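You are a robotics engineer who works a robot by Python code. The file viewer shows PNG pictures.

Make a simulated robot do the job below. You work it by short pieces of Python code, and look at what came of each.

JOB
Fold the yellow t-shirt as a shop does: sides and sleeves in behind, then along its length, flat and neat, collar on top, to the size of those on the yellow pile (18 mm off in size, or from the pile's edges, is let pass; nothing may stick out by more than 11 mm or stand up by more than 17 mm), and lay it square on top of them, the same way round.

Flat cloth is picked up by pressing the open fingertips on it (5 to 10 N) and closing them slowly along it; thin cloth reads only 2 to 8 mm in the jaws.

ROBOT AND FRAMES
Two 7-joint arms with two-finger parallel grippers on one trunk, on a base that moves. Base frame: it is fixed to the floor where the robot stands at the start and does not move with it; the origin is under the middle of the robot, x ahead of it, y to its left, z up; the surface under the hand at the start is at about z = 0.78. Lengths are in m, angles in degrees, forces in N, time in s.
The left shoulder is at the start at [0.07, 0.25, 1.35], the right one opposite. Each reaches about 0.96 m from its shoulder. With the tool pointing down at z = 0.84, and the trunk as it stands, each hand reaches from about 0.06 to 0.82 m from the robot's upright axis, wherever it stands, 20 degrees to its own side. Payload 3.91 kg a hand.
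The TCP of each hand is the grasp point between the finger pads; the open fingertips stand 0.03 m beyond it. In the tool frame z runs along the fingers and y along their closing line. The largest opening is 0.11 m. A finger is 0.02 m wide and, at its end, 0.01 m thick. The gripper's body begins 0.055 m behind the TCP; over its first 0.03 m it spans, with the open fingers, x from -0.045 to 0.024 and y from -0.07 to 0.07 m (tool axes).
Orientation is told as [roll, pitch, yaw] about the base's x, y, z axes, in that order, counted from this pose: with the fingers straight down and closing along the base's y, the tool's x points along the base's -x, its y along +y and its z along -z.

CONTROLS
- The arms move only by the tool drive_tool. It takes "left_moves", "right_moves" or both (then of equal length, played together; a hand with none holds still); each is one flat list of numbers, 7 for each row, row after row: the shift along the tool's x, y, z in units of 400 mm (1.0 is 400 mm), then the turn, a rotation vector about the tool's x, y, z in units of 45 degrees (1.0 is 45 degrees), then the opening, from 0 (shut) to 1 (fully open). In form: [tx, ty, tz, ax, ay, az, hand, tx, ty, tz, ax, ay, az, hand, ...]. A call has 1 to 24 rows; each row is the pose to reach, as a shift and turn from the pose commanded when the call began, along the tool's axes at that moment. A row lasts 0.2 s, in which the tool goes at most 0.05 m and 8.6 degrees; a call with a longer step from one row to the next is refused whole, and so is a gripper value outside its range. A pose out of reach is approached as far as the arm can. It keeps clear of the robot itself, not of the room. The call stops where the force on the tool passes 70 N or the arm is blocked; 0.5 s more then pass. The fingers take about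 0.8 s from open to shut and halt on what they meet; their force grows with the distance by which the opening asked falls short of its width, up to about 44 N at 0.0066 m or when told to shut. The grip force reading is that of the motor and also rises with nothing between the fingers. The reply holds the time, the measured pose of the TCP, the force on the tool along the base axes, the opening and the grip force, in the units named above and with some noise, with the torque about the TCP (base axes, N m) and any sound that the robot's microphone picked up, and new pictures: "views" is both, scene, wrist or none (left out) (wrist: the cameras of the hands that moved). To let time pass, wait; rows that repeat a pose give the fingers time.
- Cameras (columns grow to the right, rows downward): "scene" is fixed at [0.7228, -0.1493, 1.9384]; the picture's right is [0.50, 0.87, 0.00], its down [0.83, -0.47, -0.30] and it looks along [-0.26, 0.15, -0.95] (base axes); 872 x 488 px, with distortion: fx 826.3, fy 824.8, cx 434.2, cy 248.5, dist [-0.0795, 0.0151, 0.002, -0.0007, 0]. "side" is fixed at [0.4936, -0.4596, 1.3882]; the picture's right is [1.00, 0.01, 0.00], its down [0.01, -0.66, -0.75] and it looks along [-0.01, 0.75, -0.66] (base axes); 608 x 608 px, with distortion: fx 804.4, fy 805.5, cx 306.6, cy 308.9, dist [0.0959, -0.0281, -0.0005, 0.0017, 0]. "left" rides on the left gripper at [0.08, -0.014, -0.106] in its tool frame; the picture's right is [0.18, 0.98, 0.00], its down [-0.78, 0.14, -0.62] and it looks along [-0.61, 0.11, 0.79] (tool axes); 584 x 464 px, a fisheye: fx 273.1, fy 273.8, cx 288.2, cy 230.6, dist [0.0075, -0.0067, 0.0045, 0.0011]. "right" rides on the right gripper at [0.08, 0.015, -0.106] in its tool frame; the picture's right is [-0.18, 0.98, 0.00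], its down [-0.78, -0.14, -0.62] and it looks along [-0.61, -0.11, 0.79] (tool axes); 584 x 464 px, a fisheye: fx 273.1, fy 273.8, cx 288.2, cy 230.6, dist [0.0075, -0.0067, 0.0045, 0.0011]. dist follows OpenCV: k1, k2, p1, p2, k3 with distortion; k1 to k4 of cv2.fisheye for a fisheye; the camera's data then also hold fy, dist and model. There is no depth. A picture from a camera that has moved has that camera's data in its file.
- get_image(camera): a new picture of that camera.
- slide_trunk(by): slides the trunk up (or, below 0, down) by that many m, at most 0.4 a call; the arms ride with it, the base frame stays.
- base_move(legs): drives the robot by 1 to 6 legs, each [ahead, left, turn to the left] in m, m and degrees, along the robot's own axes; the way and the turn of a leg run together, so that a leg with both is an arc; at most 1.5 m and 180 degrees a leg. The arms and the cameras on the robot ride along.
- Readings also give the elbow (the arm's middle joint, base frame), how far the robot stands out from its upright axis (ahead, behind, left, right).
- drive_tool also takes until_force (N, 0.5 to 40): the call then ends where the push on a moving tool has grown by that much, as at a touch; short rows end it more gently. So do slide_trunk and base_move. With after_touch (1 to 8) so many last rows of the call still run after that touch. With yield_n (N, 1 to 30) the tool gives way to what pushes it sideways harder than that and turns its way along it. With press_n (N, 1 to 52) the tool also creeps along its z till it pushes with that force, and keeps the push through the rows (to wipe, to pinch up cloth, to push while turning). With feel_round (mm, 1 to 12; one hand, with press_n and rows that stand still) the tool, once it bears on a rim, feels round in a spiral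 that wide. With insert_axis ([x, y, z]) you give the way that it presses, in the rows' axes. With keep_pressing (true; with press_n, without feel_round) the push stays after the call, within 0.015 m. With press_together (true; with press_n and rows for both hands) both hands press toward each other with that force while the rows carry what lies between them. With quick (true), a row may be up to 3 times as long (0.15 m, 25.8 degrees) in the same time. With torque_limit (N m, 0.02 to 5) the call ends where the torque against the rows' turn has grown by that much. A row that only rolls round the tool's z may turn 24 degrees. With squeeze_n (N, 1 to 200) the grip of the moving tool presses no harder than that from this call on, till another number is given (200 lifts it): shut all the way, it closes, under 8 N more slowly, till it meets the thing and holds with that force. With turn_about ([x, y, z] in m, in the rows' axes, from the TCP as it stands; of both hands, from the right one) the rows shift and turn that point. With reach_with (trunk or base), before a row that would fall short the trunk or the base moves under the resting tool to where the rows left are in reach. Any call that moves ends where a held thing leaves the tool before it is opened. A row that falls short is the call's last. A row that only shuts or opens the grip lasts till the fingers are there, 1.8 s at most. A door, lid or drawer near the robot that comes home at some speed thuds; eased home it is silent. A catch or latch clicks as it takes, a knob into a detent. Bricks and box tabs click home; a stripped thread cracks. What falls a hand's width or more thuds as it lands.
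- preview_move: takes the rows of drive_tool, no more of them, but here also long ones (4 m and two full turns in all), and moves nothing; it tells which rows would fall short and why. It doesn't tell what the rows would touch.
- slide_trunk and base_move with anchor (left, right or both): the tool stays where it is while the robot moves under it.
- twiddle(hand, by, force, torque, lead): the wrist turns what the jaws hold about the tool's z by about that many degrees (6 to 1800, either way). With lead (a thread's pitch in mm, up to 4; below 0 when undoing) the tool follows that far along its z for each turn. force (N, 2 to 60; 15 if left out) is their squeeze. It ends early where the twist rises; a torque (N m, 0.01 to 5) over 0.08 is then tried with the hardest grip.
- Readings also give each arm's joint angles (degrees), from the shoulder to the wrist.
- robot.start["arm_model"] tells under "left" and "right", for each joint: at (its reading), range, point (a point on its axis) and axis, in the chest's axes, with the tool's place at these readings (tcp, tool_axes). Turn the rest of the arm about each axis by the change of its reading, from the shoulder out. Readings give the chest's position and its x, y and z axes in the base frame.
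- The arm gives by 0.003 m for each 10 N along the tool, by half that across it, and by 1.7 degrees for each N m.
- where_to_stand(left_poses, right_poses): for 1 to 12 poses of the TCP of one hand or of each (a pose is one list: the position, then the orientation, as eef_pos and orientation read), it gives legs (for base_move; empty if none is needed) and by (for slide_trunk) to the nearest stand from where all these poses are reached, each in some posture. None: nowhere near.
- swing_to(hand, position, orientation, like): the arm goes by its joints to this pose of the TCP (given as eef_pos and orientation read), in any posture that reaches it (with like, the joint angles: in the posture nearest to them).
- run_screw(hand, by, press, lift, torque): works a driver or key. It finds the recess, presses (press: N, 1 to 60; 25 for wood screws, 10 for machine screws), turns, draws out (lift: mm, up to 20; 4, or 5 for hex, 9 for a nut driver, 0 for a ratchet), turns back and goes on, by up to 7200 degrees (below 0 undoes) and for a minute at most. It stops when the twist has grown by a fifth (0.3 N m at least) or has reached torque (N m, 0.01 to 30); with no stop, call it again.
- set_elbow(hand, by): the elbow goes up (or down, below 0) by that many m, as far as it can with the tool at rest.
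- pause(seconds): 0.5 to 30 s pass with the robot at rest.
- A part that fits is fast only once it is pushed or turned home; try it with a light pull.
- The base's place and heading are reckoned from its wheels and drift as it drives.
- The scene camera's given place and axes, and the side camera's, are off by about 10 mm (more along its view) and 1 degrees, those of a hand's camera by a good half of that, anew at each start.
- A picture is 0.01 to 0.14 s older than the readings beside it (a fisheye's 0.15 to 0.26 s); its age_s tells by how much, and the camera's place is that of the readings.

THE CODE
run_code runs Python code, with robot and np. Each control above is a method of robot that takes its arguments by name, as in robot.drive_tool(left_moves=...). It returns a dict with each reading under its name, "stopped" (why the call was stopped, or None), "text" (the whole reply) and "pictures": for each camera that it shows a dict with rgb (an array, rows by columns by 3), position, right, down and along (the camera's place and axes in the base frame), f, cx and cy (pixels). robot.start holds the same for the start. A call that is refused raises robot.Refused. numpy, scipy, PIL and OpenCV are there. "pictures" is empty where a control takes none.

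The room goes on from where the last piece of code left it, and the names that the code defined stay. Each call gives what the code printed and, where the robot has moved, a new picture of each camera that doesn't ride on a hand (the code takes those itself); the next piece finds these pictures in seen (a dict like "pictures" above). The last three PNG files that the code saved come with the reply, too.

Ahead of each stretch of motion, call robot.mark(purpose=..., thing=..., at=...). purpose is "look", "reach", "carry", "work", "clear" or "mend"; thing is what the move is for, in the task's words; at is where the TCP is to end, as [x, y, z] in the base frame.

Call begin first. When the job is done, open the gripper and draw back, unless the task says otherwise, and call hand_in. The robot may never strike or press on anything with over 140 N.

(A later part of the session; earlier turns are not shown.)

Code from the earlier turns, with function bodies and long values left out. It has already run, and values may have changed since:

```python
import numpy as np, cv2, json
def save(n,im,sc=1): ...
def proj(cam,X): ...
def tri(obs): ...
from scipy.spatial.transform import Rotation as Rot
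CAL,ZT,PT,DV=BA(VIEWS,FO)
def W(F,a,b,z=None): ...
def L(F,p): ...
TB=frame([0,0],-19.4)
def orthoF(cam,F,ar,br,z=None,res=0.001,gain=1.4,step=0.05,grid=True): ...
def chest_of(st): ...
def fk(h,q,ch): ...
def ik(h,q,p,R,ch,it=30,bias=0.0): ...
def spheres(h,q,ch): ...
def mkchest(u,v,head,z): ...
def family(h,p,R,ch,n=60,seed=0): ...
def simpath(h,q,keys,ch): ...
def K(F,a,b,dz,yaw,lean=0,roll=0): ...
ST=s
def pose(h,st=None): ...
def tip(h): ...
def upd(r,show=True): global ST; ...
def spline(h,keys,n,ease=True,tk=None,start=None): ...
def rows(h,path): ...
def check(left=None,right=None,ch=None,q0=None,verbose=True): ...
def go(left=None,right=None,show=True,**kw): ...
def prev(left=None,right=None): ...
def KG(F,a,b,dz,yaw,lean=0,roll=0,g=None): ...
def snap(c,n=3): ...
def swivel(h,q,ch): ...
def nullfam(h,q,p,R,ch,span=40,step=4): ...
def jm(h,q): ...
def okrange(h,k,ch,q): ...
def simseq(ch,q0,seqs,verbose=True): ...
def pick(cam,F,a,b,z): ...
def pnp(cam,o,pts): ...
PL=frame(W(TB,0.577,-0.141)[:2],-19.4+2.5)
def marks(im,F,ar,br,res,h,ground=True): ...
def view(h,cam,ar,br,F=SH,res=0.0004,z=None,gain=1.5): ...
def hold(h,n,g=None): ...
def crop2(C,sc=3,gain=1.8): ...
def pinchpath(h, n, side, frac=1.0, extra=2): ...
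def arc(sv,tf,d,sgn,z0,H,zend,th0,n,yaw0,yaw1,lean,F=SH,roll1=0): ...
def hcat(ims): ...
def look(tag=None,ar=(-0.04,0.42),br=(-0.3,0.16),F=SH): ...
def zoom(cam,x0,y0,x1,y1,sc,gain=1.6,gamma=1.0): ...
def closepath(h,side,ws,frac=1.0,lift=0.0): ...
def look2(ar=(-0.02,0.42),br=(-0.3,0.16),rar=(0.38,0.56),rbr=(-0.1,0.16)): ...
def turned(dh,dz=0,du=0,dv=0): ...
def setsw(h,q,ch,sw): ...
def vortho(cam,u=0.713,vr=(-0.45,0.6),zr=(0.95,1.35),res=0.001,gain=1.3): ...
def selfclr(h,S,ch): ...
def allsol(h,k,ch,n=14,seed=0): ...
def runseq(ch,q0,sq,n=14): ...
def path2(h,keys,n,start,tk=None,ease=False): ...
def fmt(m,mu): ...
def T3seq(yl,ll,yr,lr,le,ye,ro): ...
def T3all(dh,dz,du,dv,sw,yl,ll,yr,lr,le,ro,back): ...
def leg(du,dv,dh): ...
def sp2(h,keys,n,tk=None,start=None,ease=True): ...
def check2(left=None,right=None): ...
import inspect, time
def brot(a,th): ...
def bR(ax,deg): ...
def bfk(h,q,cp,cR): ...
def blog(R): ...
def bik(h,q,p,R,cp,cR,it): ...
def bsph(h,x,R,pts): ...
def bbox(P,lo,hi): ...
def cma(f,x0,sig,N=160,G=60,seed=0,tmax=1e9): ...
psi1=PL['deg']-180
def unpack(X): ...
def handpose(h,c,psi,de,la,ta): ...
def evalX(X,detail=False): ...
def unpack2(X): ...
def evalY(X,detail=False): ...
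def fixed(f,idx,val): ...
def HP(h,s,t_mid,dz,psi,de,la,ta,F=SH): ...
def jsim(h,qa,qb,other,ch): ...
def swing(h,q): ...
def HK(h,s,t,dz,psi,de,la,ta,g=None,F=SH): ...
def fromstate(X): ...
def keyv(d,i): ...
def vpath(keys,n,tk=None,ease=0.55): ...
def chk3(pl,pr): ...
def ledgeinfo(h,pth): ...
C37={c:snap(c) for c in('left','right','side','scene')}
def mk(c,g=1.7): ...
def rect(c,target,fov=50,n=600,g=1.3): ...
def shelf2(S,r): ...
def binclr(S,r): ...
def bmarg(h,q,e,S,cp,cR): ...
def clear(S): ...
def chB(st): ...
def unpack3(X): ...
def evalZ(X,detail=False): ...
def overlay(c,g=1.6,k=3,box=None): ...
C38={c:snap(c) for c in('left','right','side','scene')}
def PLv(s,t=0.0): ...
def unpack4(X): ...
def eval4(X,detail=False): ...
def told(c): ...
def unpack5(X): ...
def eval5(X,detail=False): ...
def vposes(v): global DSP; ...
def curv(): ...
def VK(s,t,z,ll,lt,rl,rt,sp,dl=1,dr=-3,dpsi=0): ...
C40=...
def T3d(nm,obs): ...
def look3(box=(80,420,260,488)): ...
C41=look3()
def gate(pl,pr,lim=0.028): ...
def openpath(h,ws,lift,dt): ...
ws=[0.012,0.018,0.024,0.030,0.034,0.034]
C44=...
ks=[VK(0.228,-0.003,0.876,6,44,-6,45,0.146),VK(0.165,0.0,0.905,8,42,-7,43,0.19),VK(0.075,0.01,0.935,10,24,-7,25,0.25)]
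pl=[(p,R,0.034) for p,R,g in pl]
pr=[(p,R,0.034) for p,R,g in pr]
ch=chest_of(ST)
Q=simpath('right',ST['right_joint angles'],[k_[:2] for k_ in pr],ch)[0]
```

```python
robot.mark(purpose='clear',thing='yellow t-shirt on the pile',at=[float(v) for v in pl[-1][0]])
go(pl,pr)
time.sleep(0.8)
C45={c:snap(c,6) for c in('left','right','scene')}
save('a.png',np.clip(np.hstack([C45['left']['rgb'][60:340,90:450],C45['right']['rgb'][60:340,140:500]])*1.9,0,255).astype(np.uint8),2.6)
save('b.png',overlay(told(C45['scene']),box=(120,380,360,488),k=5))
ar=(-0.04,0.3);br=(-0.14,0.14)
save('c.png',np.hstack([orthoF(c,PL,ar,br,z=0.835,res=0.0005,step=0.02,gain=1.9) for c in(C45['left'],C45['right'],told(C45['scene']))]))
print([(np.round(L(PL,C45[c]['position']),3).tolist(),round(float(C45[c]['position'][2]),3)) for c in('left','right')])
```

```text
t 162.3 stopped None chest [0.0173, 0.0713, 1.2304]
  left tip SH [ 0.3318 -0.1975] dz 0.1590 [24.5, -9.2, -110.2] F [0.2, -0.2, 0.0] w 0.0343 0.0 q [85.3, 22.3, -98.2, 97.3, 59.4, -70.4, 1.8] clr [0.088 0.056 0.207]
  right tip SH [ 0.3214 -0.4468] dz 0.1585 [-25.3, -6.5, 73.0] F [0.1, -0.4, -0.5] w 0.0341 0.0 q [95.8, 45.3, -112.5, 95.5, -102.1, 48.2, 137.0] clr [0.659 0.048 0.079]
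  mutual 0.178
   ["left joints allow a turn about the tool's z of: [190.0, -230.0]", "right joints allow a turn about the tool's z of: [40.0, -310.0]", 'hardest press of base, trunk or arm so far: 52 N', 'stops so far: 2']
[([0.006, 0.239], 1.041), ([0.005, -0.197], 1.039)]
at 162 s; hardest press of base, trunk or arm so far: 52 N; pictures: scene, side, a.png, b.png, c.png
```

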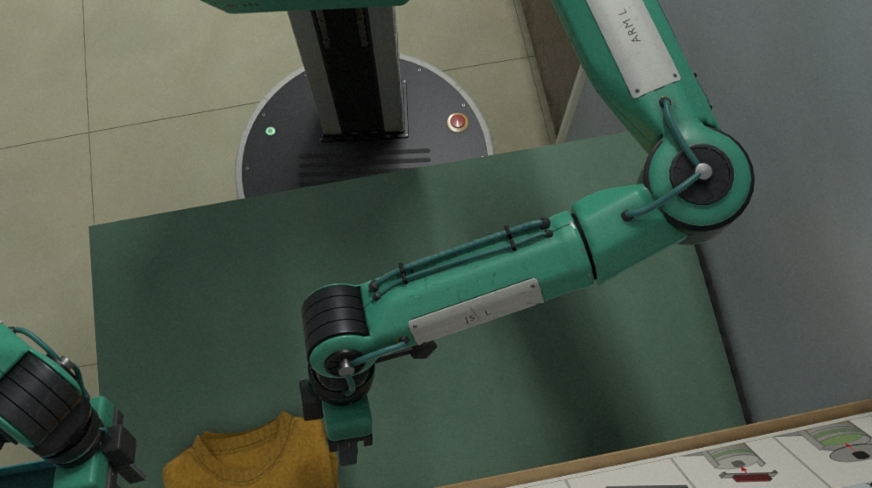

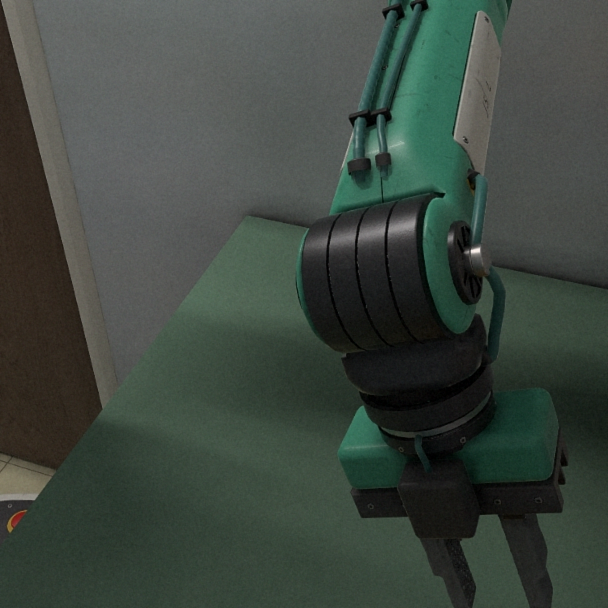

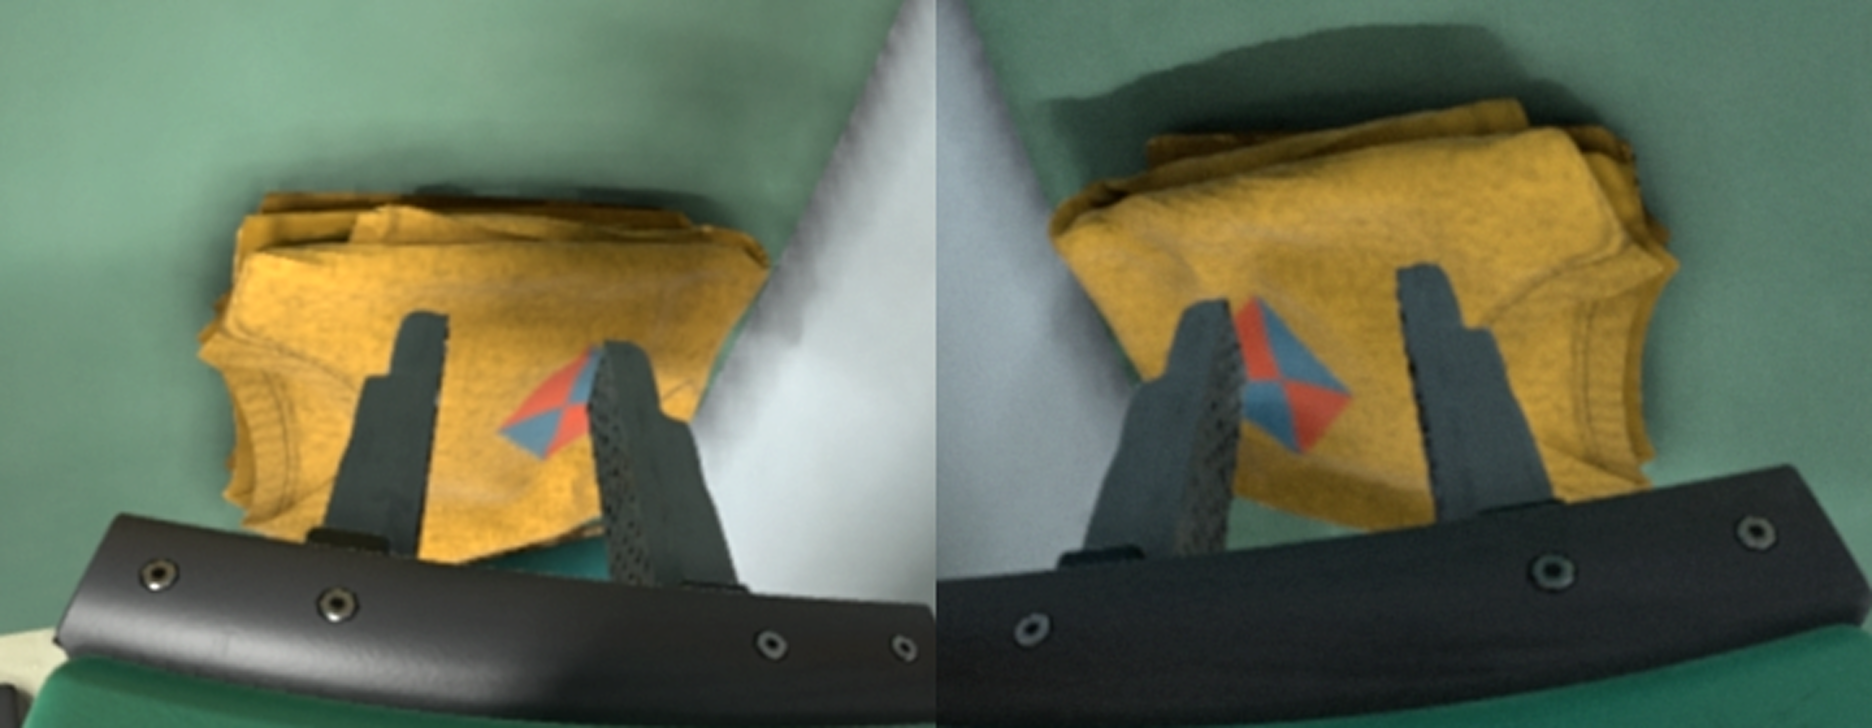

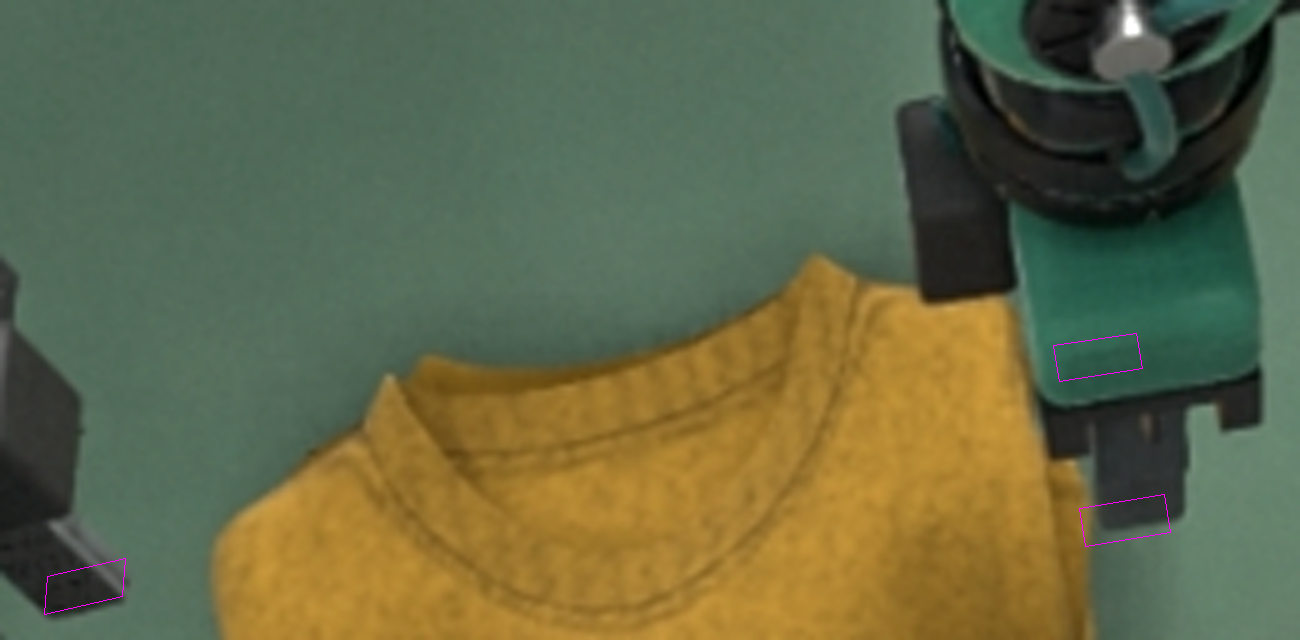

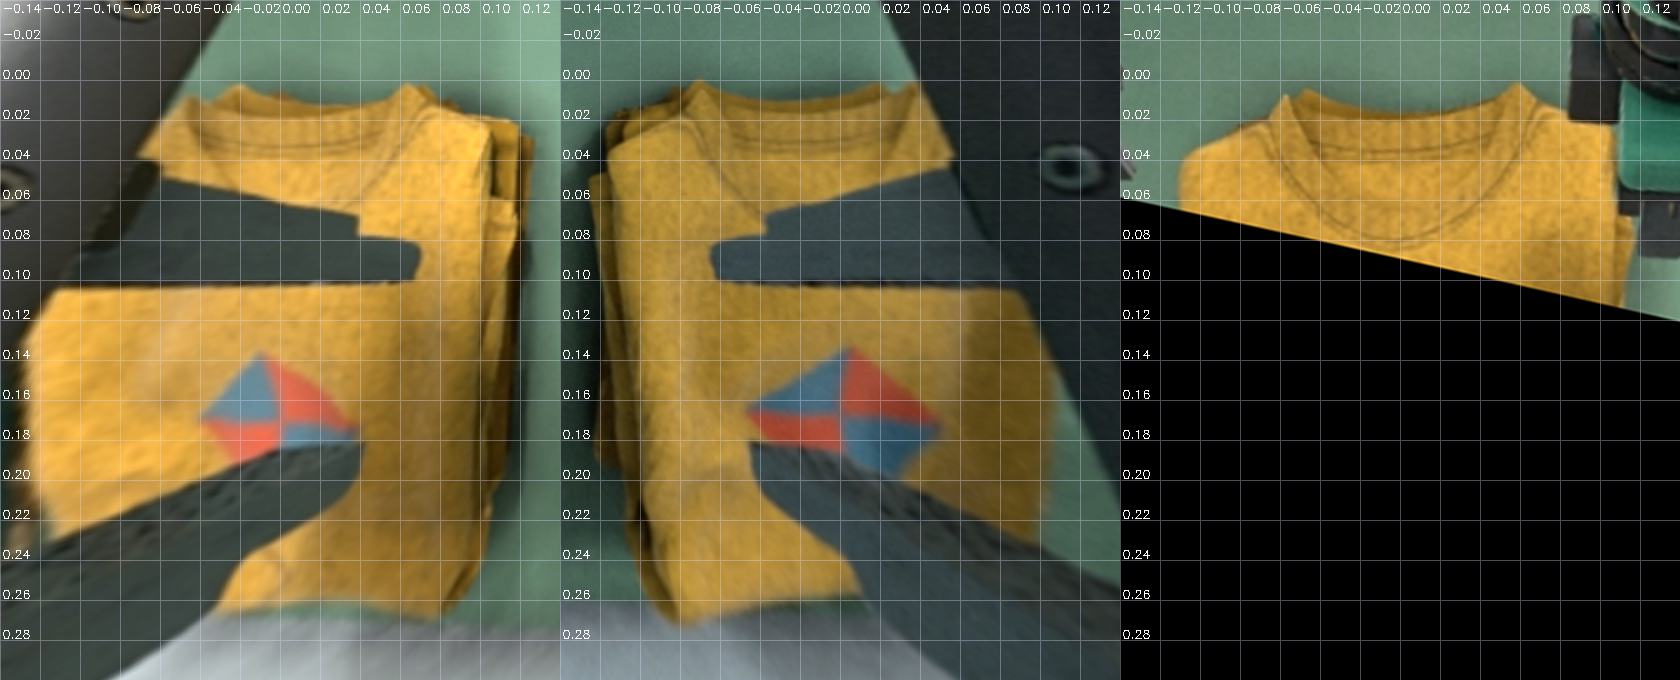

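```python
sc=told(C45['scene'])
T3d('L fold nose',[(C45['left'],(386,161)),(C44['left'],(317.5,173))])
T3d('R fold nose',[(C45['right'],(184,148)),(C44['right'],(264.5,145))])
T3d('pile L far corner',[(C45['left'],(353,142)),(C44['left'],(251,133))])
T3d('pile R far corner (low)',[(C45['right'],(222,114)),(C44['right'],(330,98))])
T3d('logo centre',[(C45['left'],(307.3,216)),(C45['right'],(272,206.5))])
T3d('logo near tip',[(C45['left'],(282.3,226)),(C45['right'],(299.6,212))])
T3d('L collar tip',[(C45['left'],(166,196)),(sc,(283.8,411))])
T3d('R collar tip',[(C45['right'],(425.5,162)),(sc,(198,435))])
T3d('L hem corner',[(C45['left'],(238,139)),(sc,(335,453))])
T3d('R shoulder',[(C45['right'],(380,109.5)),(sc,(163,467))])
print([(np.round(L(PL,C44[c]['position']),3).tolist(),round(float(C44[c]['position'][2]),3)) for c in('left','right')])
# plane-sweep stereo of the top surface
from scipy.ndimage import gaussian_filter as gf, uniform_filter as uf
def sweep(ca,cb,ar,br,zs,res=0.001,win=17):
    best=None;SC=[]
    for z in zs:
        ims=[orthoF(c,PL,ar,br,z=z,res=res,gain=1.0,grid=False).astype(float) for c in(ca,cb)]
        ok=np.ones(ims[0].shape[:2],bool);G=[]
        for im in ims:
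            m=(im[...,0]>1.5*im[...,2]+8)|((im[...,2]>im[...,0]+12)&(im[...,2]>60));ok&=cv2.erode(m.astype(np.uint8),np.ones((5,5)))>0
            g=np.log(im[...,0]+im[...,1]+10);G.append(np.clip(gf(g,0.9)-gf(g,4),-.05,.05))
        w=ok.astype(float);n=uf(w,win);a,b=G[0]*w,G[1]*w
        s=uf(a*b,win)/np.sqrt(uf(a*a,win)*uf(b*b,win)+1e-14);s[n<0.6]=-1;SC.append(s)
    SC=np.array(SC);return zs[SC.argmax(0)],SC.max(0)
ar=(-0.01,0.28);br=(-0.12,0.12);zs=np.arange(0.805,0.875,0.001)
def table(Z,S_,thr):
    print('   t:  '+' '.join('%5.2f'%t for t in np.arange(-0.1,0.101,0.02)))
    for s in np.arange(0.02,0.261,0.02):
        i=int((s-ar[0])/0.001);o=[]
        for t in np.arange(-0.1,0.101,0.02):
            j=int((t-br[0])/0.001);z=Z[i-7:i+8,j-7:j+8];m=S_[i-7:i+8,j-7:j+8]>thr
            o.append('%5d'%round(np.median(z[m])*1000) if m.sum()>40 and np.subtract(*np.percentile(z[m],[75,25]))<0.008 else '    .')
        print('s %.2f '%s+' '.join(o))
Z,S_=sweep(C45['left'],C45['right'],ar,br,zs,win=21);table(Z,S_,0.42)
```

```text
L fold nose [0.22 0.11] 0.876 [[1.0, 3.3], [-3.6, -7.8]]
R fold nose [ 0.23  -0.103] 0.863 [[0.1, -1.5], [-0.7, 3.4]]
pile L far corner [0.23  0.091] 0.803 [[-0.1, 0.2], [0.1, -0.5]]
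pile R far corner (low) [ 0.239 -0.1  ] 0.779 [[0.2, 0.7], [-0.2, -1.3]]
logo centre [0.17  0.001] 0.836 [[-1.0, -0.3], [-1.0, 0.4]]
logo near tip [ 0.131 -0.001] 0.843 [[-1.7, -0.4], [-1.9, 0.6]]
L collar tip [0.002 0.059] 0.83 [[-0.2, 0.1], [0.1, 0.1]]
R collar tip [ 0.002 -0.061] 0.818 [[-3.6, -1.0], [-0.1, -2.6]]
L hem corner [0.071 0.116] 0.832 [[-0.6, 0.5], [0.4, 0.3]]
R shoulder [ 0.038 -0.111] 0.824 [[0.3, 0.1], [-0.0, 0.2]]
[([0.144, 0.163], 0.948), ([0.147, -0.152], 0.945)]
   t:  -0.10 -0.08 -0.06 -0.04 -0.02  0.00  0.02  0.04  0.06  0.08  0.10
s 0.02     .   820     .   829   835     .   817   825   814     .     .
s 0.04     .   819   818     .     .     .   816   817   816   810     .
s 0.06     .     .     .     .     .   816   820     .     .     .     .
s 0.08     .     .     .     .     .     .     .     .     .     .     .
s 0.10     .   846   853   857     .     .     .     .   847     .     .
s 0.12   846     .   867     .     .     .     .     .   838     .     .
s 0.14   847     .     .   835     .     .     .   841   838   818   810
s 0.16   849     .     .   830     .     .     .   841   839   816   810
s 0.18   848   849   833   834     .     .     .     .     .     .     .
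s 0.20   846     .   818   816     .     .     .     .   832     .     .
s 0.22     .   813     .     .     .     .     .     .     .     .     .
s 0.24     .     .     .     .     .     .     .     .     .     .     .
s 0.26     .     .     .     .   829     .     .     .     .     .     .
at 162 s; hardest press of base, trunk or arm so far: 52 N; pictures: none, as the robot has not moved
```

```python
def HL(h,s,t,z,la,ta,de=0,g=None):
    p,R,_=HK(h,s,t,z-ZT,psi1,de,la,ta,None,F=PL);return (p,R,g)
ks=[HL('left',0.13,0.17,0.905,28,22,0,0.07),HL('left',0.205,0.17,0.858,44,6,0,0.10)]
pl=sp2('left',ks,10);check2(left=pl);ledgeinfo('left',pl)
if gate(pl,None,0.028):
    robot.mark(purpose='look',thing='fold end and height of the yellow t-shirt on the pile',at=[float(v) for v in pl[-1][0]])
    go(left=pl);time.sleep(0.6)
    C46={c:snap(c,6) for c in('left','right','scene')}
    save('a.png',np.clip(C46['left']['rgb'][120:360,40:440]*1.7,0,255).astype(np.uint8),4.4)
    print(np.round(L(PL,C46['left']['position']),3),C46['left']['position'][2])
    def sideo(c,t,res=0.00025,g=1.7):
        S_,Z_=np.meshgrid(np.arange(-0.02,0.3,res),np.arange(0.88,0.765,-res));P=np.concatenate([PL['o']+S_[...,None]*PL['e1']+t*PL['e2'],Z_[...,None]],-1)
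        uv=proj(c,P).astype(np.float32);im=np.clip(cv2.remap(c['rgb'],uv[...,0],uv[...,1],cv2.INTER_CUBIC)*g,0,255).astype(np.uint8);ov=im.copy()
        for s in np.arange(0,0.3,0.02):x=int((s+0.02)/res);cv2.line(ov,(x,0),(x,999),(255,255,255),1);cv2.putText(im,'%.2f'%s,(x+2,12),0,0.4,(0,0,0),1);cv2.putText(ov,'%.2f'%s,(x+2,12),0,0.4,(0,0,0),1)
        for z in np.arange(0.78,0.88,0.01):y=int((0.88-z)/res);cv2.line(ov,(0,y),(9999,y),(255,255,255),1);cv2.putText(im,'%.2f'%z,(2,y-2),0,0.4,(0,0,0),1);cv2.putText(ov,'%.2f'%z,(2,y-2),0,0.4,(0,0,0),1)
        return cv2.addWeighted(im,0.7,ov,0.3,0)
    save('b.png',np.vstack([sideo(C46['left'],0.095),sideo(C46['left'],-0.09)]))
    save('c.png',overlay(told(C46['scene']),box=(120,380,360,488),k=5))
```

```text
left step 0.022 5.7 err 0.000 wall/ledge/table [ 0.017 -0.004  0.102] q [ 68.  25. -81.  57. 110. -49. -66.]
mutual 0.187
   left jm 46 el 57 self 0.045 dq 11
left 15:0.050 15:0.047 15:0.044 15:0.044 13:0.034 13:0.009 13:-0.004 12:0.005 12:0.010 12:0.019
shelf -0.004 joint margin 47
at 162 s; hardest press of base, trunk or arm so far: 52 N; pictures: none, as the robot has not moved
```

```python
ch=chest_of(ST);res=[]
for s in(0.19,0.215):
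  for t in(0.135,0.15):
    for z in(0.85,0.865):
      for la in(32,40,46):
        for ta in(12,20):
          for de in(-15,0,12):
            ks=[HL('left',0.115,(0.135+t)/2,0.893,la*0.7,32,de/2,0.07),HL('left',s,t,z,la,ta,de,0.10)]
            pth=sp2('left',ks,10);Q,E=simpath('left',ST['left_joint angles'],[k_[:2] for k_ in pth],ch)
            c=np.min([clear(spheres('left',q,ch)) for q in Q],0);cam=pth[-1][0]+pth[-1][1]@np.array([0.08,-0.014,-0.106])
            if c[0]>0.04 and c[1]>0.028 and min(jm('left',q) for q in Q)>12: res.append((L(PL,cam)[0]-0.6*(cam[2]-0.9),s,t,z,la,ta,de,np.round(c,3).tolist(),np.round([*L(PL,cam),cam[2]],3).tolist()))
res.sort(reverse=True)
for r_ in res[:8]:print(r_[1:])
```

```text
(0.215, 0.135, 0.85, 40, 20, 12, [0.045, 0.033, 0.098], [0.154, 0.274, 0.895])
(0.19, 0.135, 0.85, 40, 12, 12, [0.045, 0.031, 0.102], [0.135, 0.275, 0.899])
(0.19, 0.135, 0.85, 40, 20, 12, [0.044, 0.045, 0.098], [0.129, 0.274, 0.895])
(0.19, 0.135, 0.865, 40, 20, 12, [0.044, 0.032, 0.113], [0.129, 0.274, 0.91])
(0.19, 0.15, 0.85, 32, 20, 12, [0.054, 0.03, 0.115], [0.124, 0.279, 0.914])
(0.19, 0.135, 0.85, 32, 20, 12, [0.063, 0.03, 0.115], [0.124, 0.264, 0.914])
at 162 s; hardest press of base, trunk or arm so far: 52 N; pictures: none, as the robot has not moved
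```

```python
ks=[HL('left',0.115,0.137,0.893,28,32,6,0.07),HL('left',0.215,0.137,0.852,40,20,12,0.10)]
pl=sp2('left',ks,10);check2(left=pl)
def sideo(c,t,res=0.00025,g=1.7):
    S_,Z_=np.meshgrid(np.arange(-0.02,0.3,res),np.arange(0.88,0.765,-res));P=np.concatenate([PL['o']+S_[...,None]*PL['e1']+t*PL['e2'],Z_[...,None]],-1)
    uv=proj(c,P).astype(np.float32);im=np.clip(cv2.remap(c['rgb'],uv[...,0],uv[...,1],cv2.INTER_CUBIC)*g,0,255).astype(np.uint8);ov=im.copy()
    for s in np.arange(0,0.3,0.02):
        x=int((s+0.02)/res);cv2.line(ov,(x,0),(x,999),(255,255,255),1)
        for a in(im,ov):cv2.putText(a,'%.2f'%s,(x+2,12),0,0.4,(0,0,0),1)
    for z in np.arange(0.78,0.88,0.01):
        y=int((0.88-z)/res);cv2.line(ov,(0,y),(9999,y),(255,255,255),1)
        for a in(im,ov):cv2.putText(a,'%.2f'%z,(2,y-2),0,0.4,(0,0,0),1)
    return cv2.addWeighted(im,0.7,ov,0.3,0)
if gate(pl,None,0.028):
    robot.mark(purpose='look',thing='fold end and height of the yellow t-shirt on the pile',at=[float(v) for v in pl[-1][0]])
    go(left=pl);time.sleep(0.6)
    C46={c:snap(c,6) for c in('left','right','scene')}
    save('a.png',np.clip(C46['left']['rgb'][120:360,20:420]*1.7,0,255).astype(np.uint8),4.4)
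    print(np.round(L(PL,C46['left']['position']),3),C46['left']['position'][2])
    save('b.png',np.vstack([sideo(C46['left'],0.095),sideo(C46['left'],-0.09)]))
    save('c.png',overlay(told(C46['scene']),box=(120,380,360,488),k=5))
```

```text
left step 0.026 4.5 err 0.000 wall/ledge/table [0.043 0.031 0.1  ] q [ 74.  24. -97.  68.  78. -28. -26.]
mutual 0.180
   left jm 45 el 68 self 0.045 dq 9
shelf 0.031 joint margin 46
t 165.4 stopped None chest [0.0175, 0.0717, 1.2317]
  left tip SH [ 0.4722 -0.2024] dz 0.0749 [24.9, -37.3, -110.4] F [0.4, 0.1, 0.0] w 0.1003 0.0 q [73.9, 24.2, -96.7, 69.3, 77.0, -28.6, -24.2] clr [0.072 0.032 0.101]
  right tip SH [ 0.322  -0.4472] dz 0.1594 [-25.4, -6.4, 73.0] F [0.0, -0.2, -0.6] w 0.0341 0.1 q [95.7, 45.3, -112.5, 95.4, -102.2, 48.1, 137.0] clr [0.658 0.047 0.079]
  mutual 0.256
   ["left joints allow a turn about the tool's z of: [150.0, -240.0]", 'hardest press of base, trunk or arm so far: 52 N', 'stops so far: 2']
[0.149 0.278] 0.896319638957273
at 165 s; hardest press of base, trunk or arm so far: 52 N; pictures: scene, side, a.png, b.png, c.png
```

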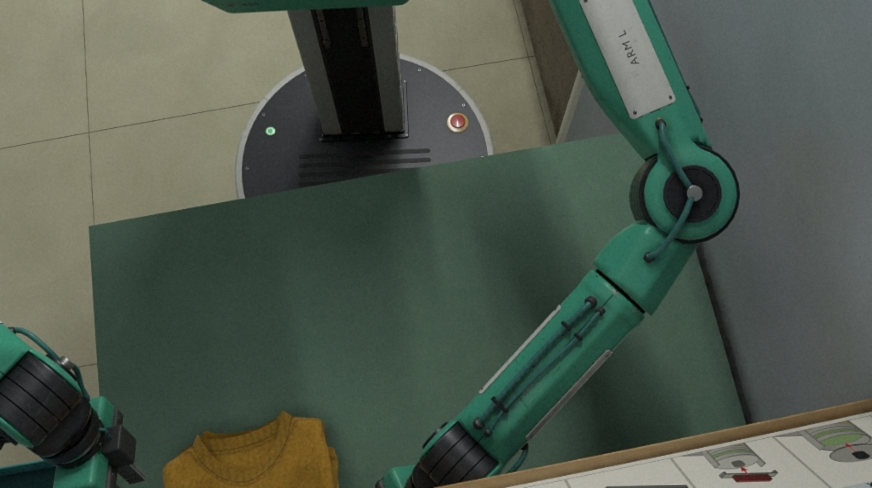

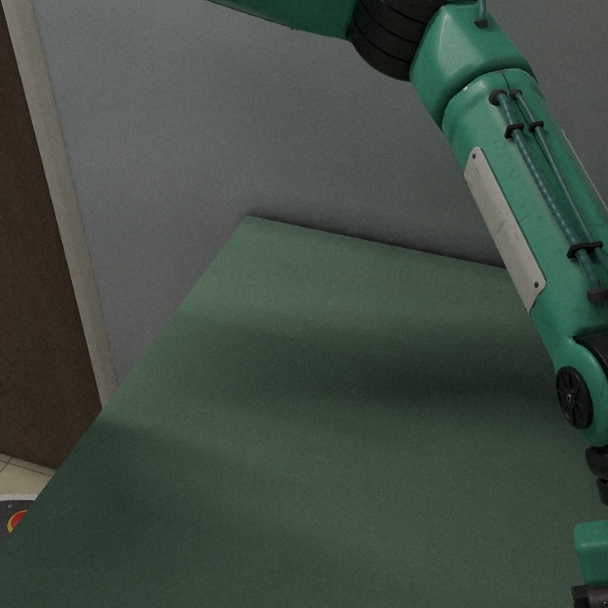

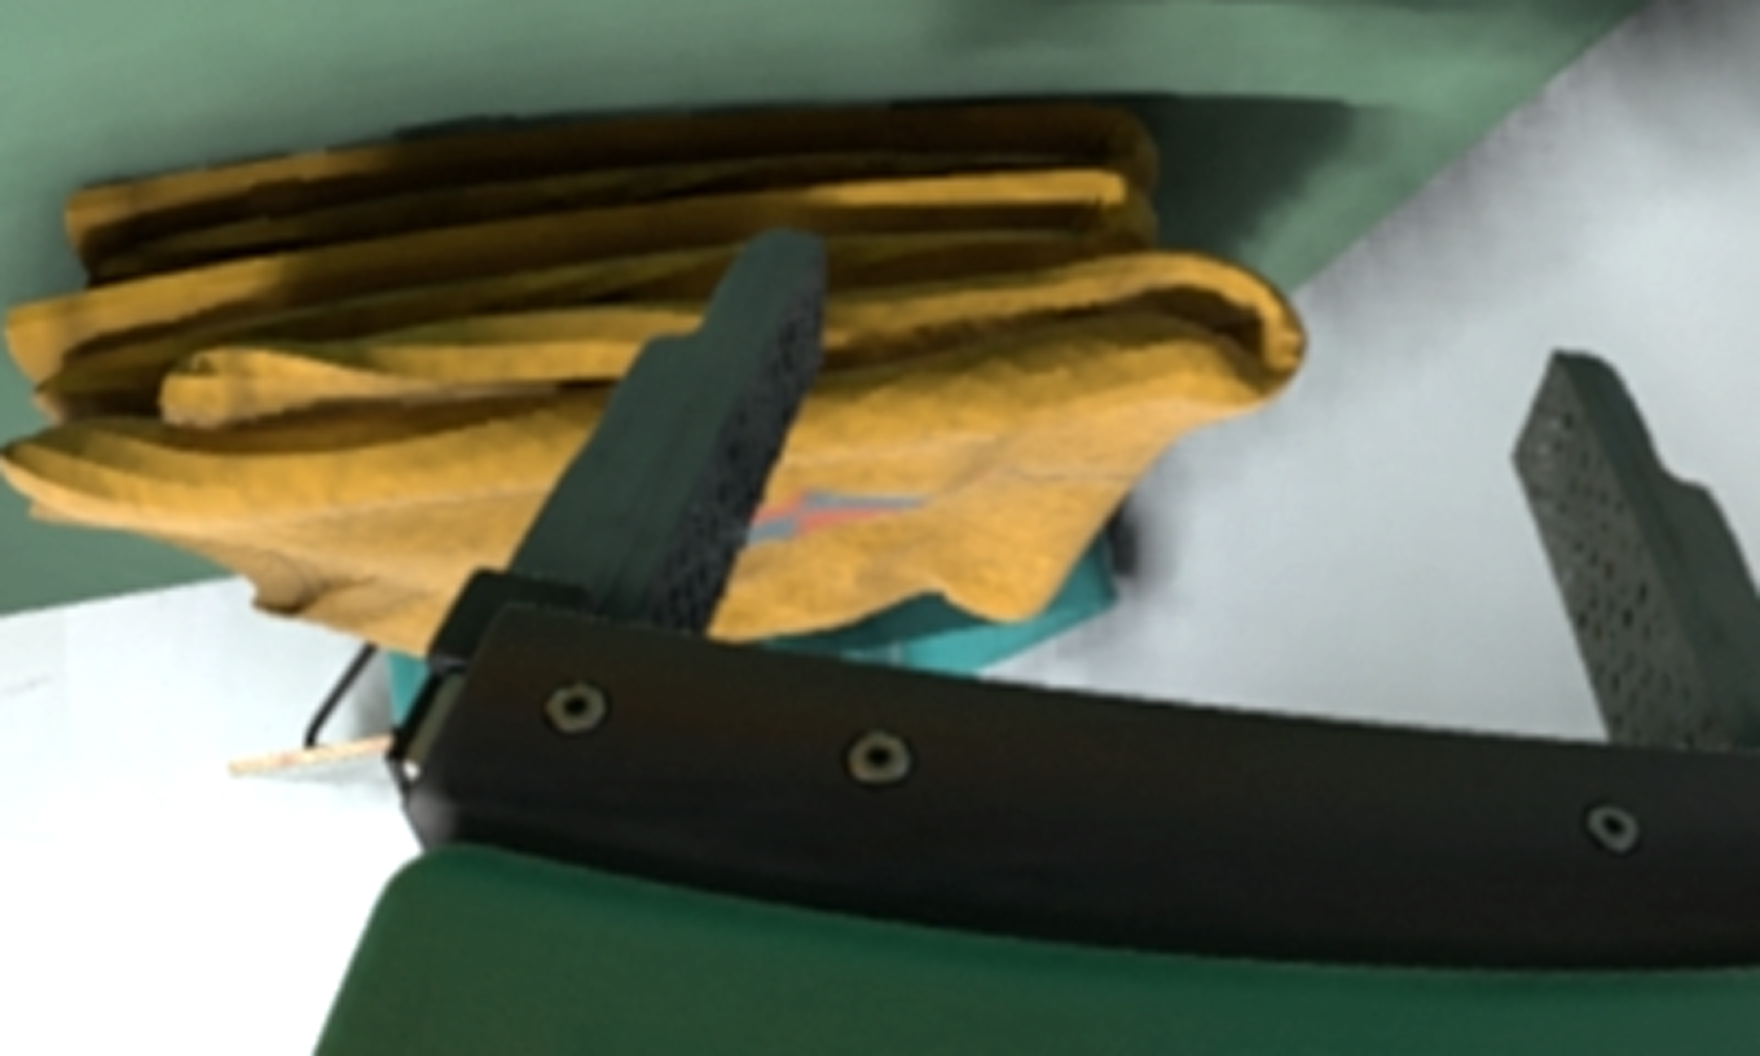

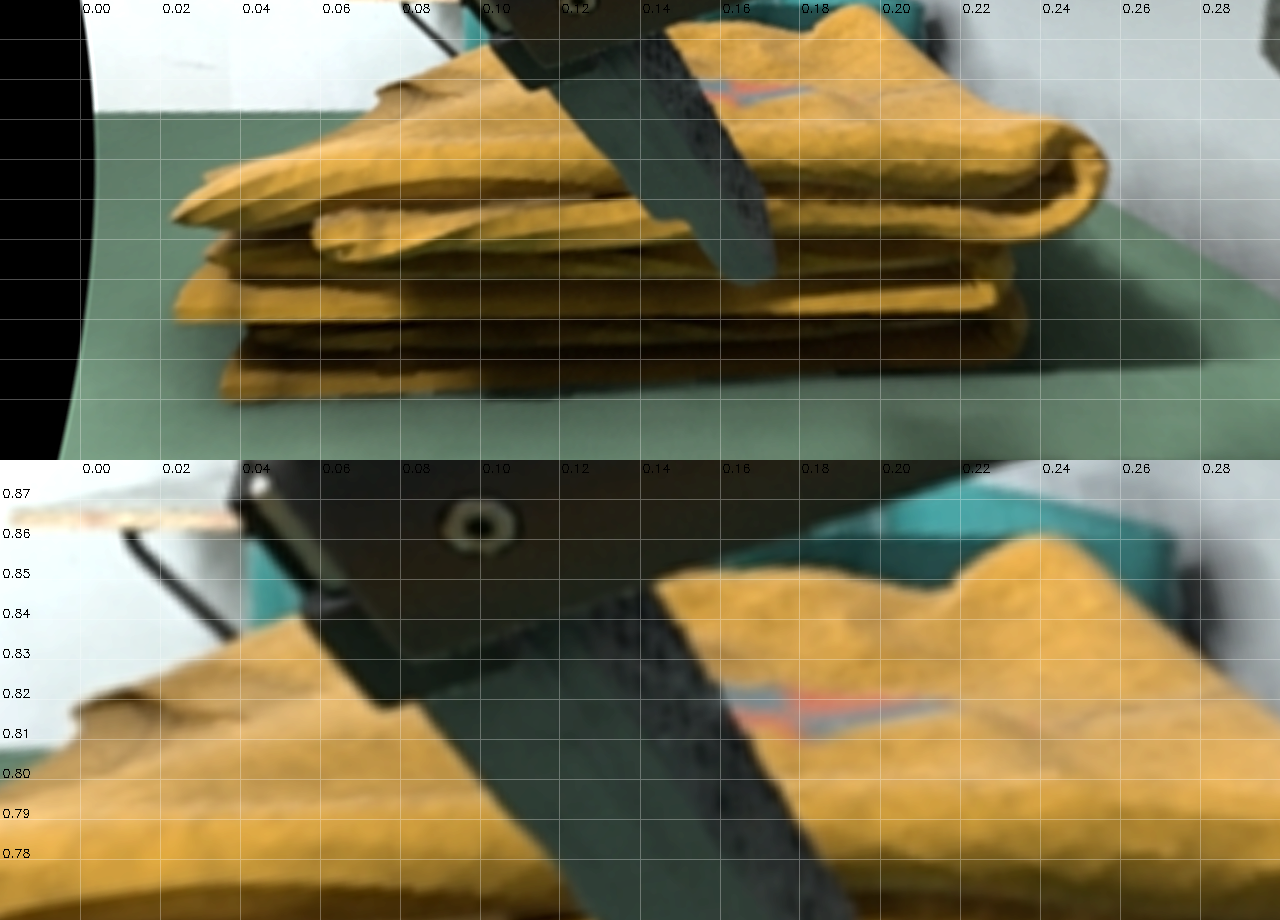

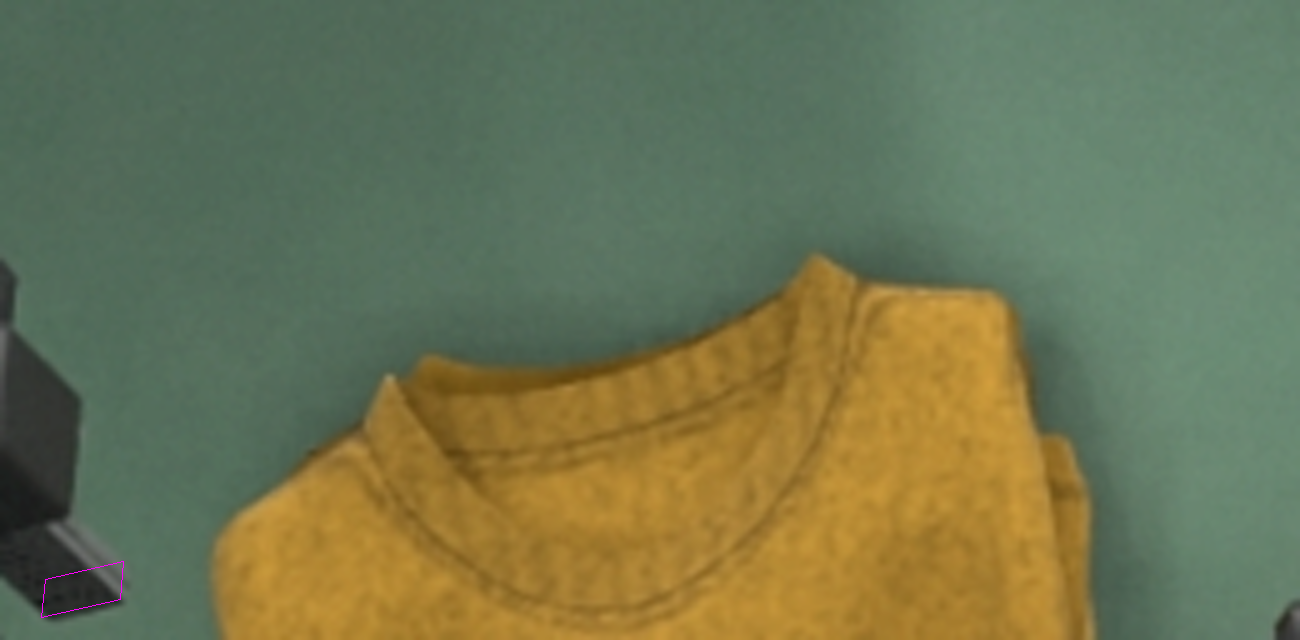

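```python
T3d('L nose',[(C46['left'],(20+1305/4.4,120+345/4.4)),(C44['left'],(317.5,173))])
T3d('L nose',[(C46['left'],(20+1300/4.4,120+365/4.4)),(C45['left'],(386,161))])
T3d('R bump',[(C46['left'],(20+1015/4.4,120+620/4.4)),(C45['right'],(190,152))])
T3d('L hem',[(C46['left'],(20+165/4.4,120+385/4.4)),(told(C46['scene']),(120+1065/5,380+437/5))])
T3d('L shoulder',[(C46['left'],(20+2/4.4,120+460/4.4)),(told(C46['scene']),(120+1000/5,380+293/5))])
T3d('pile far L',[(C46['left'],(20+1122/4.4,120+180/4.4)),(C45['left'],(353,142))])
for du in(0,0.04):
  ch=turned(0,0,du,0)
  for ta,ll,rl in((30,8,-5),(30,20,-15),(36,8,-5),(24,28,-22)):
    o=[]
    for h,t,la in(('left',0.068,ll),('right',-0.073,rl)):
        ks=[HL(h,0.2,t*1.2,0.885,la if h=='right' else (la+40)/2,40),HL(h,0.283,t,0.872,la,ta+8),HL(h,0.285,t,0.845,la,ta),HL(h,0.265,t,0.815,la,ta),HL(h,0.29,t,0.825,la,ta)]
        x,R,_,_=fk(h,ST[h+'_joint angles'],ch);Q,E=simpath(h,ST[h+'_joint angles'],path2(h,ks,20,(x,R)),ch);S=[spheres(h,q,ch) for q in Q]
        o.append('%s err %.3f jm %d el %d j2 %d'%(h[0],E.max(),min(jm(h,q) for q in Q),Q[:,3].min(),Q[:,1].min())+str(np.round(np.min([clear(s) for s in S],0),3))+' late '+str(np.round(np.min([clear(s) for s in S[6:]],0),3)))
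    print(du,ta,ll,rl,' | '.join(o))
```

```text
L nose [0.271 0.07 ] 0.832 [[-0.6, -0.2], [0.8, 0.0]]
L nose [0.258 0.088] 0.842 [[-0.1, -0.1], [0.1, 0.0]]
R bump [ 0.237 -0.091] 0.859 [[-2.1, -1.8], [-2.9, 1.8]]
L hem [0.079 0.113] 0.829 [[13.9, -0.3], [1.8, -7.3]]
L shoulder [0.041 0.104] 0.832 [[10.5, -0.1], [2.3, -5.8]]
pile far L [0.23  0.091] 0.803 [[-0.5, -0.4], [0.4, 0.2]]
0 30 8 -5 l err 0.000 jm 3 el 5 j2 -16[ 0.082 -0.01   0.077] late [ 0.164 -0.01   0.077] | r err 0.000 jm 17 el 19 j2 4[ 0.658 -0.01   0.02 ] late [ 0.658 -0.01   0.02 ]
0 30 20 -15 l err 0.000 jm 20 el 26 j2 -2[ 0.079 -0.004  0.074] late [ 0.164 -0.004  0.074] | r err 0.006 jm 0 el 2 j2 -1[ 0.658 -0.005 -0.001] late [ 0.658 -0.005 -0.001]
0 36 8 -5 l err 0.000 jm 15 el 25 j2 -7[0.082 0.008 0.068] late [0.164 0.008 0.068] | r err 0.000 jm 29 el 31 j2 10[0.658 0.008 0.02 ] late [0.658 0.008 0.02 ]
0 24 28 -22 l err 0.000 jm 14 el 16 j2 -5[ 0.077 -0.009  0.078] late [ 0.164 -0.009  0.078] | r err 0.031 jm 11 el 13 j2 5[ 0.658 -0.013 -0.011] late [ 0.658 -0.013 -0.011]
0.04 30 8 -5 l err 0.000 jm 21 el 39 j2 -1[ 0.074 -0.013  0.077] late [ 0.164 -0.013  0.077] | r err 0.000 jm 23 el 44 j2 16[ 0.658 -0.014  0.02 ] late [ 0.658 -0.014  0.02 ]
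0.04 30 20 -15 l err 0.000 jm 27 el 46 j2 4[ 0.071 -0.009  0.074] late [ 0.159 -0.009  0.074] | r err 0.000 jm 34 el 39 j2 17[ 0.658 -0.008 -0.001] late [ 0.658 -0.008 -0.001]
0.04 36 8 -5 l err 0.000 jm 23 el 45 j2 0[0.074 0.005 0.068] late [0.164 0.005 0.068] | r err 0.000 jm 23 el 50 j2 18[0.658 0.003 0.02 ] late [0.658 0.003 0.02 ]
0.04 24 28 -22 l err 0.000 jm 28 el 42 j2 5[ 0.069 -0.019  0.078] late [ 0.148 -0.019  0.078] | r err 0.000 jm 20 el 22 j2 10[ 0.658 -0.014 -0.014] late [ 0.658 -0.014 -0.014]
at 165 s; hardest press of base, trunk or arm so far: 52 N; pictures: none, as the robot has not moved
```

```python
def binclr(S,r):
    uv=L(TB,S[...,:3]);return np.sqrt(np.maximum(0.55-uv[...,0],0)**2+np.maximum(uv[...,1]+0.35,0)**2+np.maximum(S[...,2]-0.855,0)**2)-r
def bodylow(k):
    p,R=k[:2];P=np.array([p+R@np.array([x,y,-0.055]) for x in np.linspace(-0.045,0.024,8) for y in(-0.07,0.07)]);st=L(PL,P);m=(np.abs(st[:,1])<0.112)&(st[:,0]<0.265)&(st[:,0]>0)
    return P[m,2].min() if m.any() else 9
def faceK(h,s,z,t,la,ta,g=0.0):
    """closed fingers; (s,z): point of the near finger's back, at the tip"""
    a=np.radians(ta);return HL(h,s+0.0105*np.cos(a),t,z+0.0105*np.sin(a),la,ta,0,g)
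LA={'left':22,'right':-17};TT_={'left':0.066,'right':-0.072}
def tuck(h):
    la,t=LA[h],TT_[h];dz=0.0 if h=='left' else 0.006
    return [faceK(h,0.272,0.840+dz,t,la,35),faceK(h,0.262,0.826+dz*0.6,t,la,29),faceK(h,0.250,0.812+dz*0.3,t,la,23),faceK(h,0.272,0.816,t,la,28)]
app={'left':[HL('left',0.262,0.128,0.85,34,28,6,0.02),HL('left',0.289,0.10,0.848,27,33,2,0.0),tuck('left')[0]],
     'right':[HL('right',0.16,-0.10,0.895,-12,42,0,0.01),HL('right',0.262,-0.08,0.882,-17,48,0,0.0),tuck('right')[0]]}
for du,dv in((0.05,0),(0.06,-0.03)):
    ch=turned(0,0,du,dv);print(du,dv)
    for h in app:
        x,R,_,_=fk(h,ST[h+'_joint angles'],chest_of(ST));q=np.array(ST[h+'_joint angles'])
        for f in(0.33,0.66,1):q,e=ik(h,q,x,R,turned(0,0,du*f,dv*f))
        for nm,ks in(('anchor',[(x,R)]),('app',app[h]),('tuck',tuck(h))):
            x,R,_,_=fk(h,q,ch);pth=path2(h,ks,12,(x,R));Q,E=simpath(h,q,pth,ch);q=Q[-1];S=[spheres(h,a,ch) for a in Q]
            print('  ',h,nm,'err %.3f jm %d el %d j2 %d'%(E.max(),min(jm(h,a) for a in Q),Q[:,3].min(),Q[:,1].min()),np.round(np.min([clear(s) for s in S],0),3),'body %.3f'%min(bodylow(k) for k in pth),'self %.3f'%min(selfclr(h,s,ch) for s in S))
```

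```text
0.05 0
   left anchor err 0.000 jm 49 el 80 j2 28 [0.045 0.029 0.101] body 9.000 self 0.097
   left app err 0.000 jm 32 el 58 j2 9 [0.054 0.    0.097] body 0.866 self 0.072
   left tuck err 0.000 jm 29 el 50 j2 6 [0.164 0.002 0.081] body 0.853 self 0.067
   right anchor err 0.000 jm 29 el 105 j2 50 [0.658 0.047 0.136] body 1.046 self 0.078
   right app err 0.000 jm 26 el 54 j2 24 [0.658 0.002 0.061] body 0.875 self 0.085
   right tuck err 0.000 jm 38 el 44 j2 19 [0.658 0.001 0.04 ] body 0.856 self 0.090
0.06 -0.03
   left anchor err 0.000 jm 48 el 85 j2 32 [0.046 0.029 0.101] body 9.000 self 0.098
   left app err 0.000 jm 37 el 65 j2 14 [ 0.055 -0.001  0.097] body 0.866 self 0.081
   left tuck err 0.000 jm 35 el 58 j2 12 [0.17  0.    0.081] body 0.853 self 0.077
   right anchor err 0.000 jm 23 el 108 j2 48 [0.688 0.047 0.136] body 1.046 self 0.074
   right app err 0.000 jm 19 el 59 j2 23 [ 0.688 -0.001  0.061] body 0.875 self 0.081
   right tuck err 0.000 jm 32 el 49 j2 19 [ 0.688 -0.002  0.04 ] body 0.856 self 0.090
at 165 s; hardest press of base, trunk or arm so far: 52 N; pictures: none, as the robot has not moved
```

```python
for du,dz in((0,-0.13),(0,-0.18),(0.04,-0.13)):
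    ch=turned(0,dz,du,0);print(du,dz)
    for h in app:
        x,R,_,_=fk(h,ST[h+'_joint angles'],chest_of(ST));q=np.array(ST[h+'_joint angles'])
        for f in np.linspace(0.2,1,5):q,e=ik(h,q,x,R,turned(0,dz*f,du*f,0))
        for nm,ks in(('anchor',[(x,R)]),('app',app[h]),('tuck',tuck(h))):
            x,R,_,_=fk(h,q,ch);pth=path2(h,ks,12,(x,R));Q,E=simpath(h,q,pth,ch);q=Q[-1];S=[spheres(h,a,ch) for a in Q]
            print('  ',h,nm,'err %.3f jm %d el %d j2 %d'%(E.max(),min(jm(h,a) for a in Q),Q[:,3].min(),Q[:,1].min()),np.round(np.min([clear(s) for s in S],0),3),'self %.3f'%min(selfclr(h,s,ch) for s in S),'elbow z %.2f'%fk(h,q,ch)[2][3][2])
```

```text
0 -0.13
   left anchor err 0.000 jm 50 el 77 j2 27 [0.049 0.035 0.101] self 0.086 elbow z 1.06
   left app err 0.000 jm 31 el 53 j2 8 [0.059 0.023 0.097] self 0.072 elbow z 1.08
   left tuck err 0.000 jm 28 el 44 j2 5 [0.164 0.022 0.081] self 0.066 elbow z 1.06
   right anchor err 0.000 jm 39 el 96 j2 46 [0.658 0.047 0.136] self 0.069 elbow z 1.18
   right app err 0.000 jm 39 el 45 j2 20 [0.658 0.016 0.061] self 0.077 elbow z 1.07
   right tuck err 0.000 jm 31 el 33 j2 14 [0.658 0.014 0.04 ] self 0.083 elbow z 1.06
0 -0.18
   left anchor err 0.000 jm 51 el 79 j2 28 [0.046 0.035 0.101] self 0.081 elbow z 1.04
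   left app err 0.000 jm 32 el 54 j2 9 [0.056 0.027 0.097] self 0.074 elbow z 1.05
   left tuck err 0.000 jm 29 el 47 j2 6 [0.164 0.026 0.081] self 0.069 elbow z 1.04
   right anchor err 0.000 jm 41 el 95 j2 46 [0.658 0.047 0.136] self 0.064 elbow z 1.15
   right app err 0.000 jm 41 el 47 j2 21 [0.658 0.019 0.061] self 0.072 elbow z 1.05
   right tuck err 0.000 jm 34 el 36 j2 15 [0.658 0.018 0.04 ] self 0.085 elbow z 1.04
0.04 -0.13
   left anchor err 0.000 jm 52 el 86 j2 30 [0.029 0.035 0.101] self 0.085 elbow z 1.07
   left app err 0.000 jm 35 el 65 j2 12 [0.038 0.017 0.097] self 0.079 elbow z 1.08
   left tuck err 0.000 jm 33 el 58 j2 10 [0.157 0.017 0.081] self 0.073 elbow z 1.07
   right anchor err 0.000 jm 35 el 104 j2 51 [0.658 0.047 0.136] self 0.066 elbow z 1.18
   right app err 0.000 jm 36 el 60 j2 27 [0.658 0.013 0.061] self 0.074 elbow z 1.09
   right tuck err 0.000 jm 45 el 52 j2 23 [0.658 0.012 0.04 ] self 0.097 elbow z 1.08
at 165 s; hardest press of base, trunk or arm so far: 52 N; pictures: none, as the robot has not moved
```

```python
def rect2(c,target,fov=60,n=640,g=1.8,marks=()):
    o=np.array(c['position']);f=target-o;f/=np.linalg.norm(f);r_=np.cross(f,[0,0,1]);r_/=np.linalg.norm(r_);d=np.cross(f,r_);k=np.tan(np.radians(fov/2))
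    A,B=np.meshgrid(np.linspace(-k,k,n),np.linspace(-k,k,n));uv=proj(c,o+f+A[...,None]*r_+B[...,None]*d).astype(np.float32)
    im=np.clip(cv2.remap(c['rgb'],uv[...,0],uv[...,1],cv2.INTER_CUBIC)*g,0,255).astype(np.uint8)
    for P,col in marks:
        q=P-o
        if q@f>0.02:cv2.circle(im,(int((q@r_/(q@f)/k+1)*n/2),int((q@d/(q@f)/k+1)*n/2)),2,col,-1)
    return im
mk_=[(W(TB,0.713,v,1.115),(255,0,0)) for v in np.arange(-0.35,0.3,0.05)]+[(W(TB,0.92,v,1.115),(0,0,255)) for v in np.arange(-0.35,0.3,0.05)]
T=W(TB,0.82,-0.24,1.08)
save('a.png',np.vstack([np.hstack([rect2(c,T,80,marks=mk_) for c in(C44['left'],C45['left'],C40['left'])]),np.hstack([rect2(c,T,80,marks=mk_) for c in(C46['left'],C41['left'],C37['left'])])]))
```

```text
at 165 s; hardest press of base, trunk or arm so far: 52 N; pictures: a.png
```

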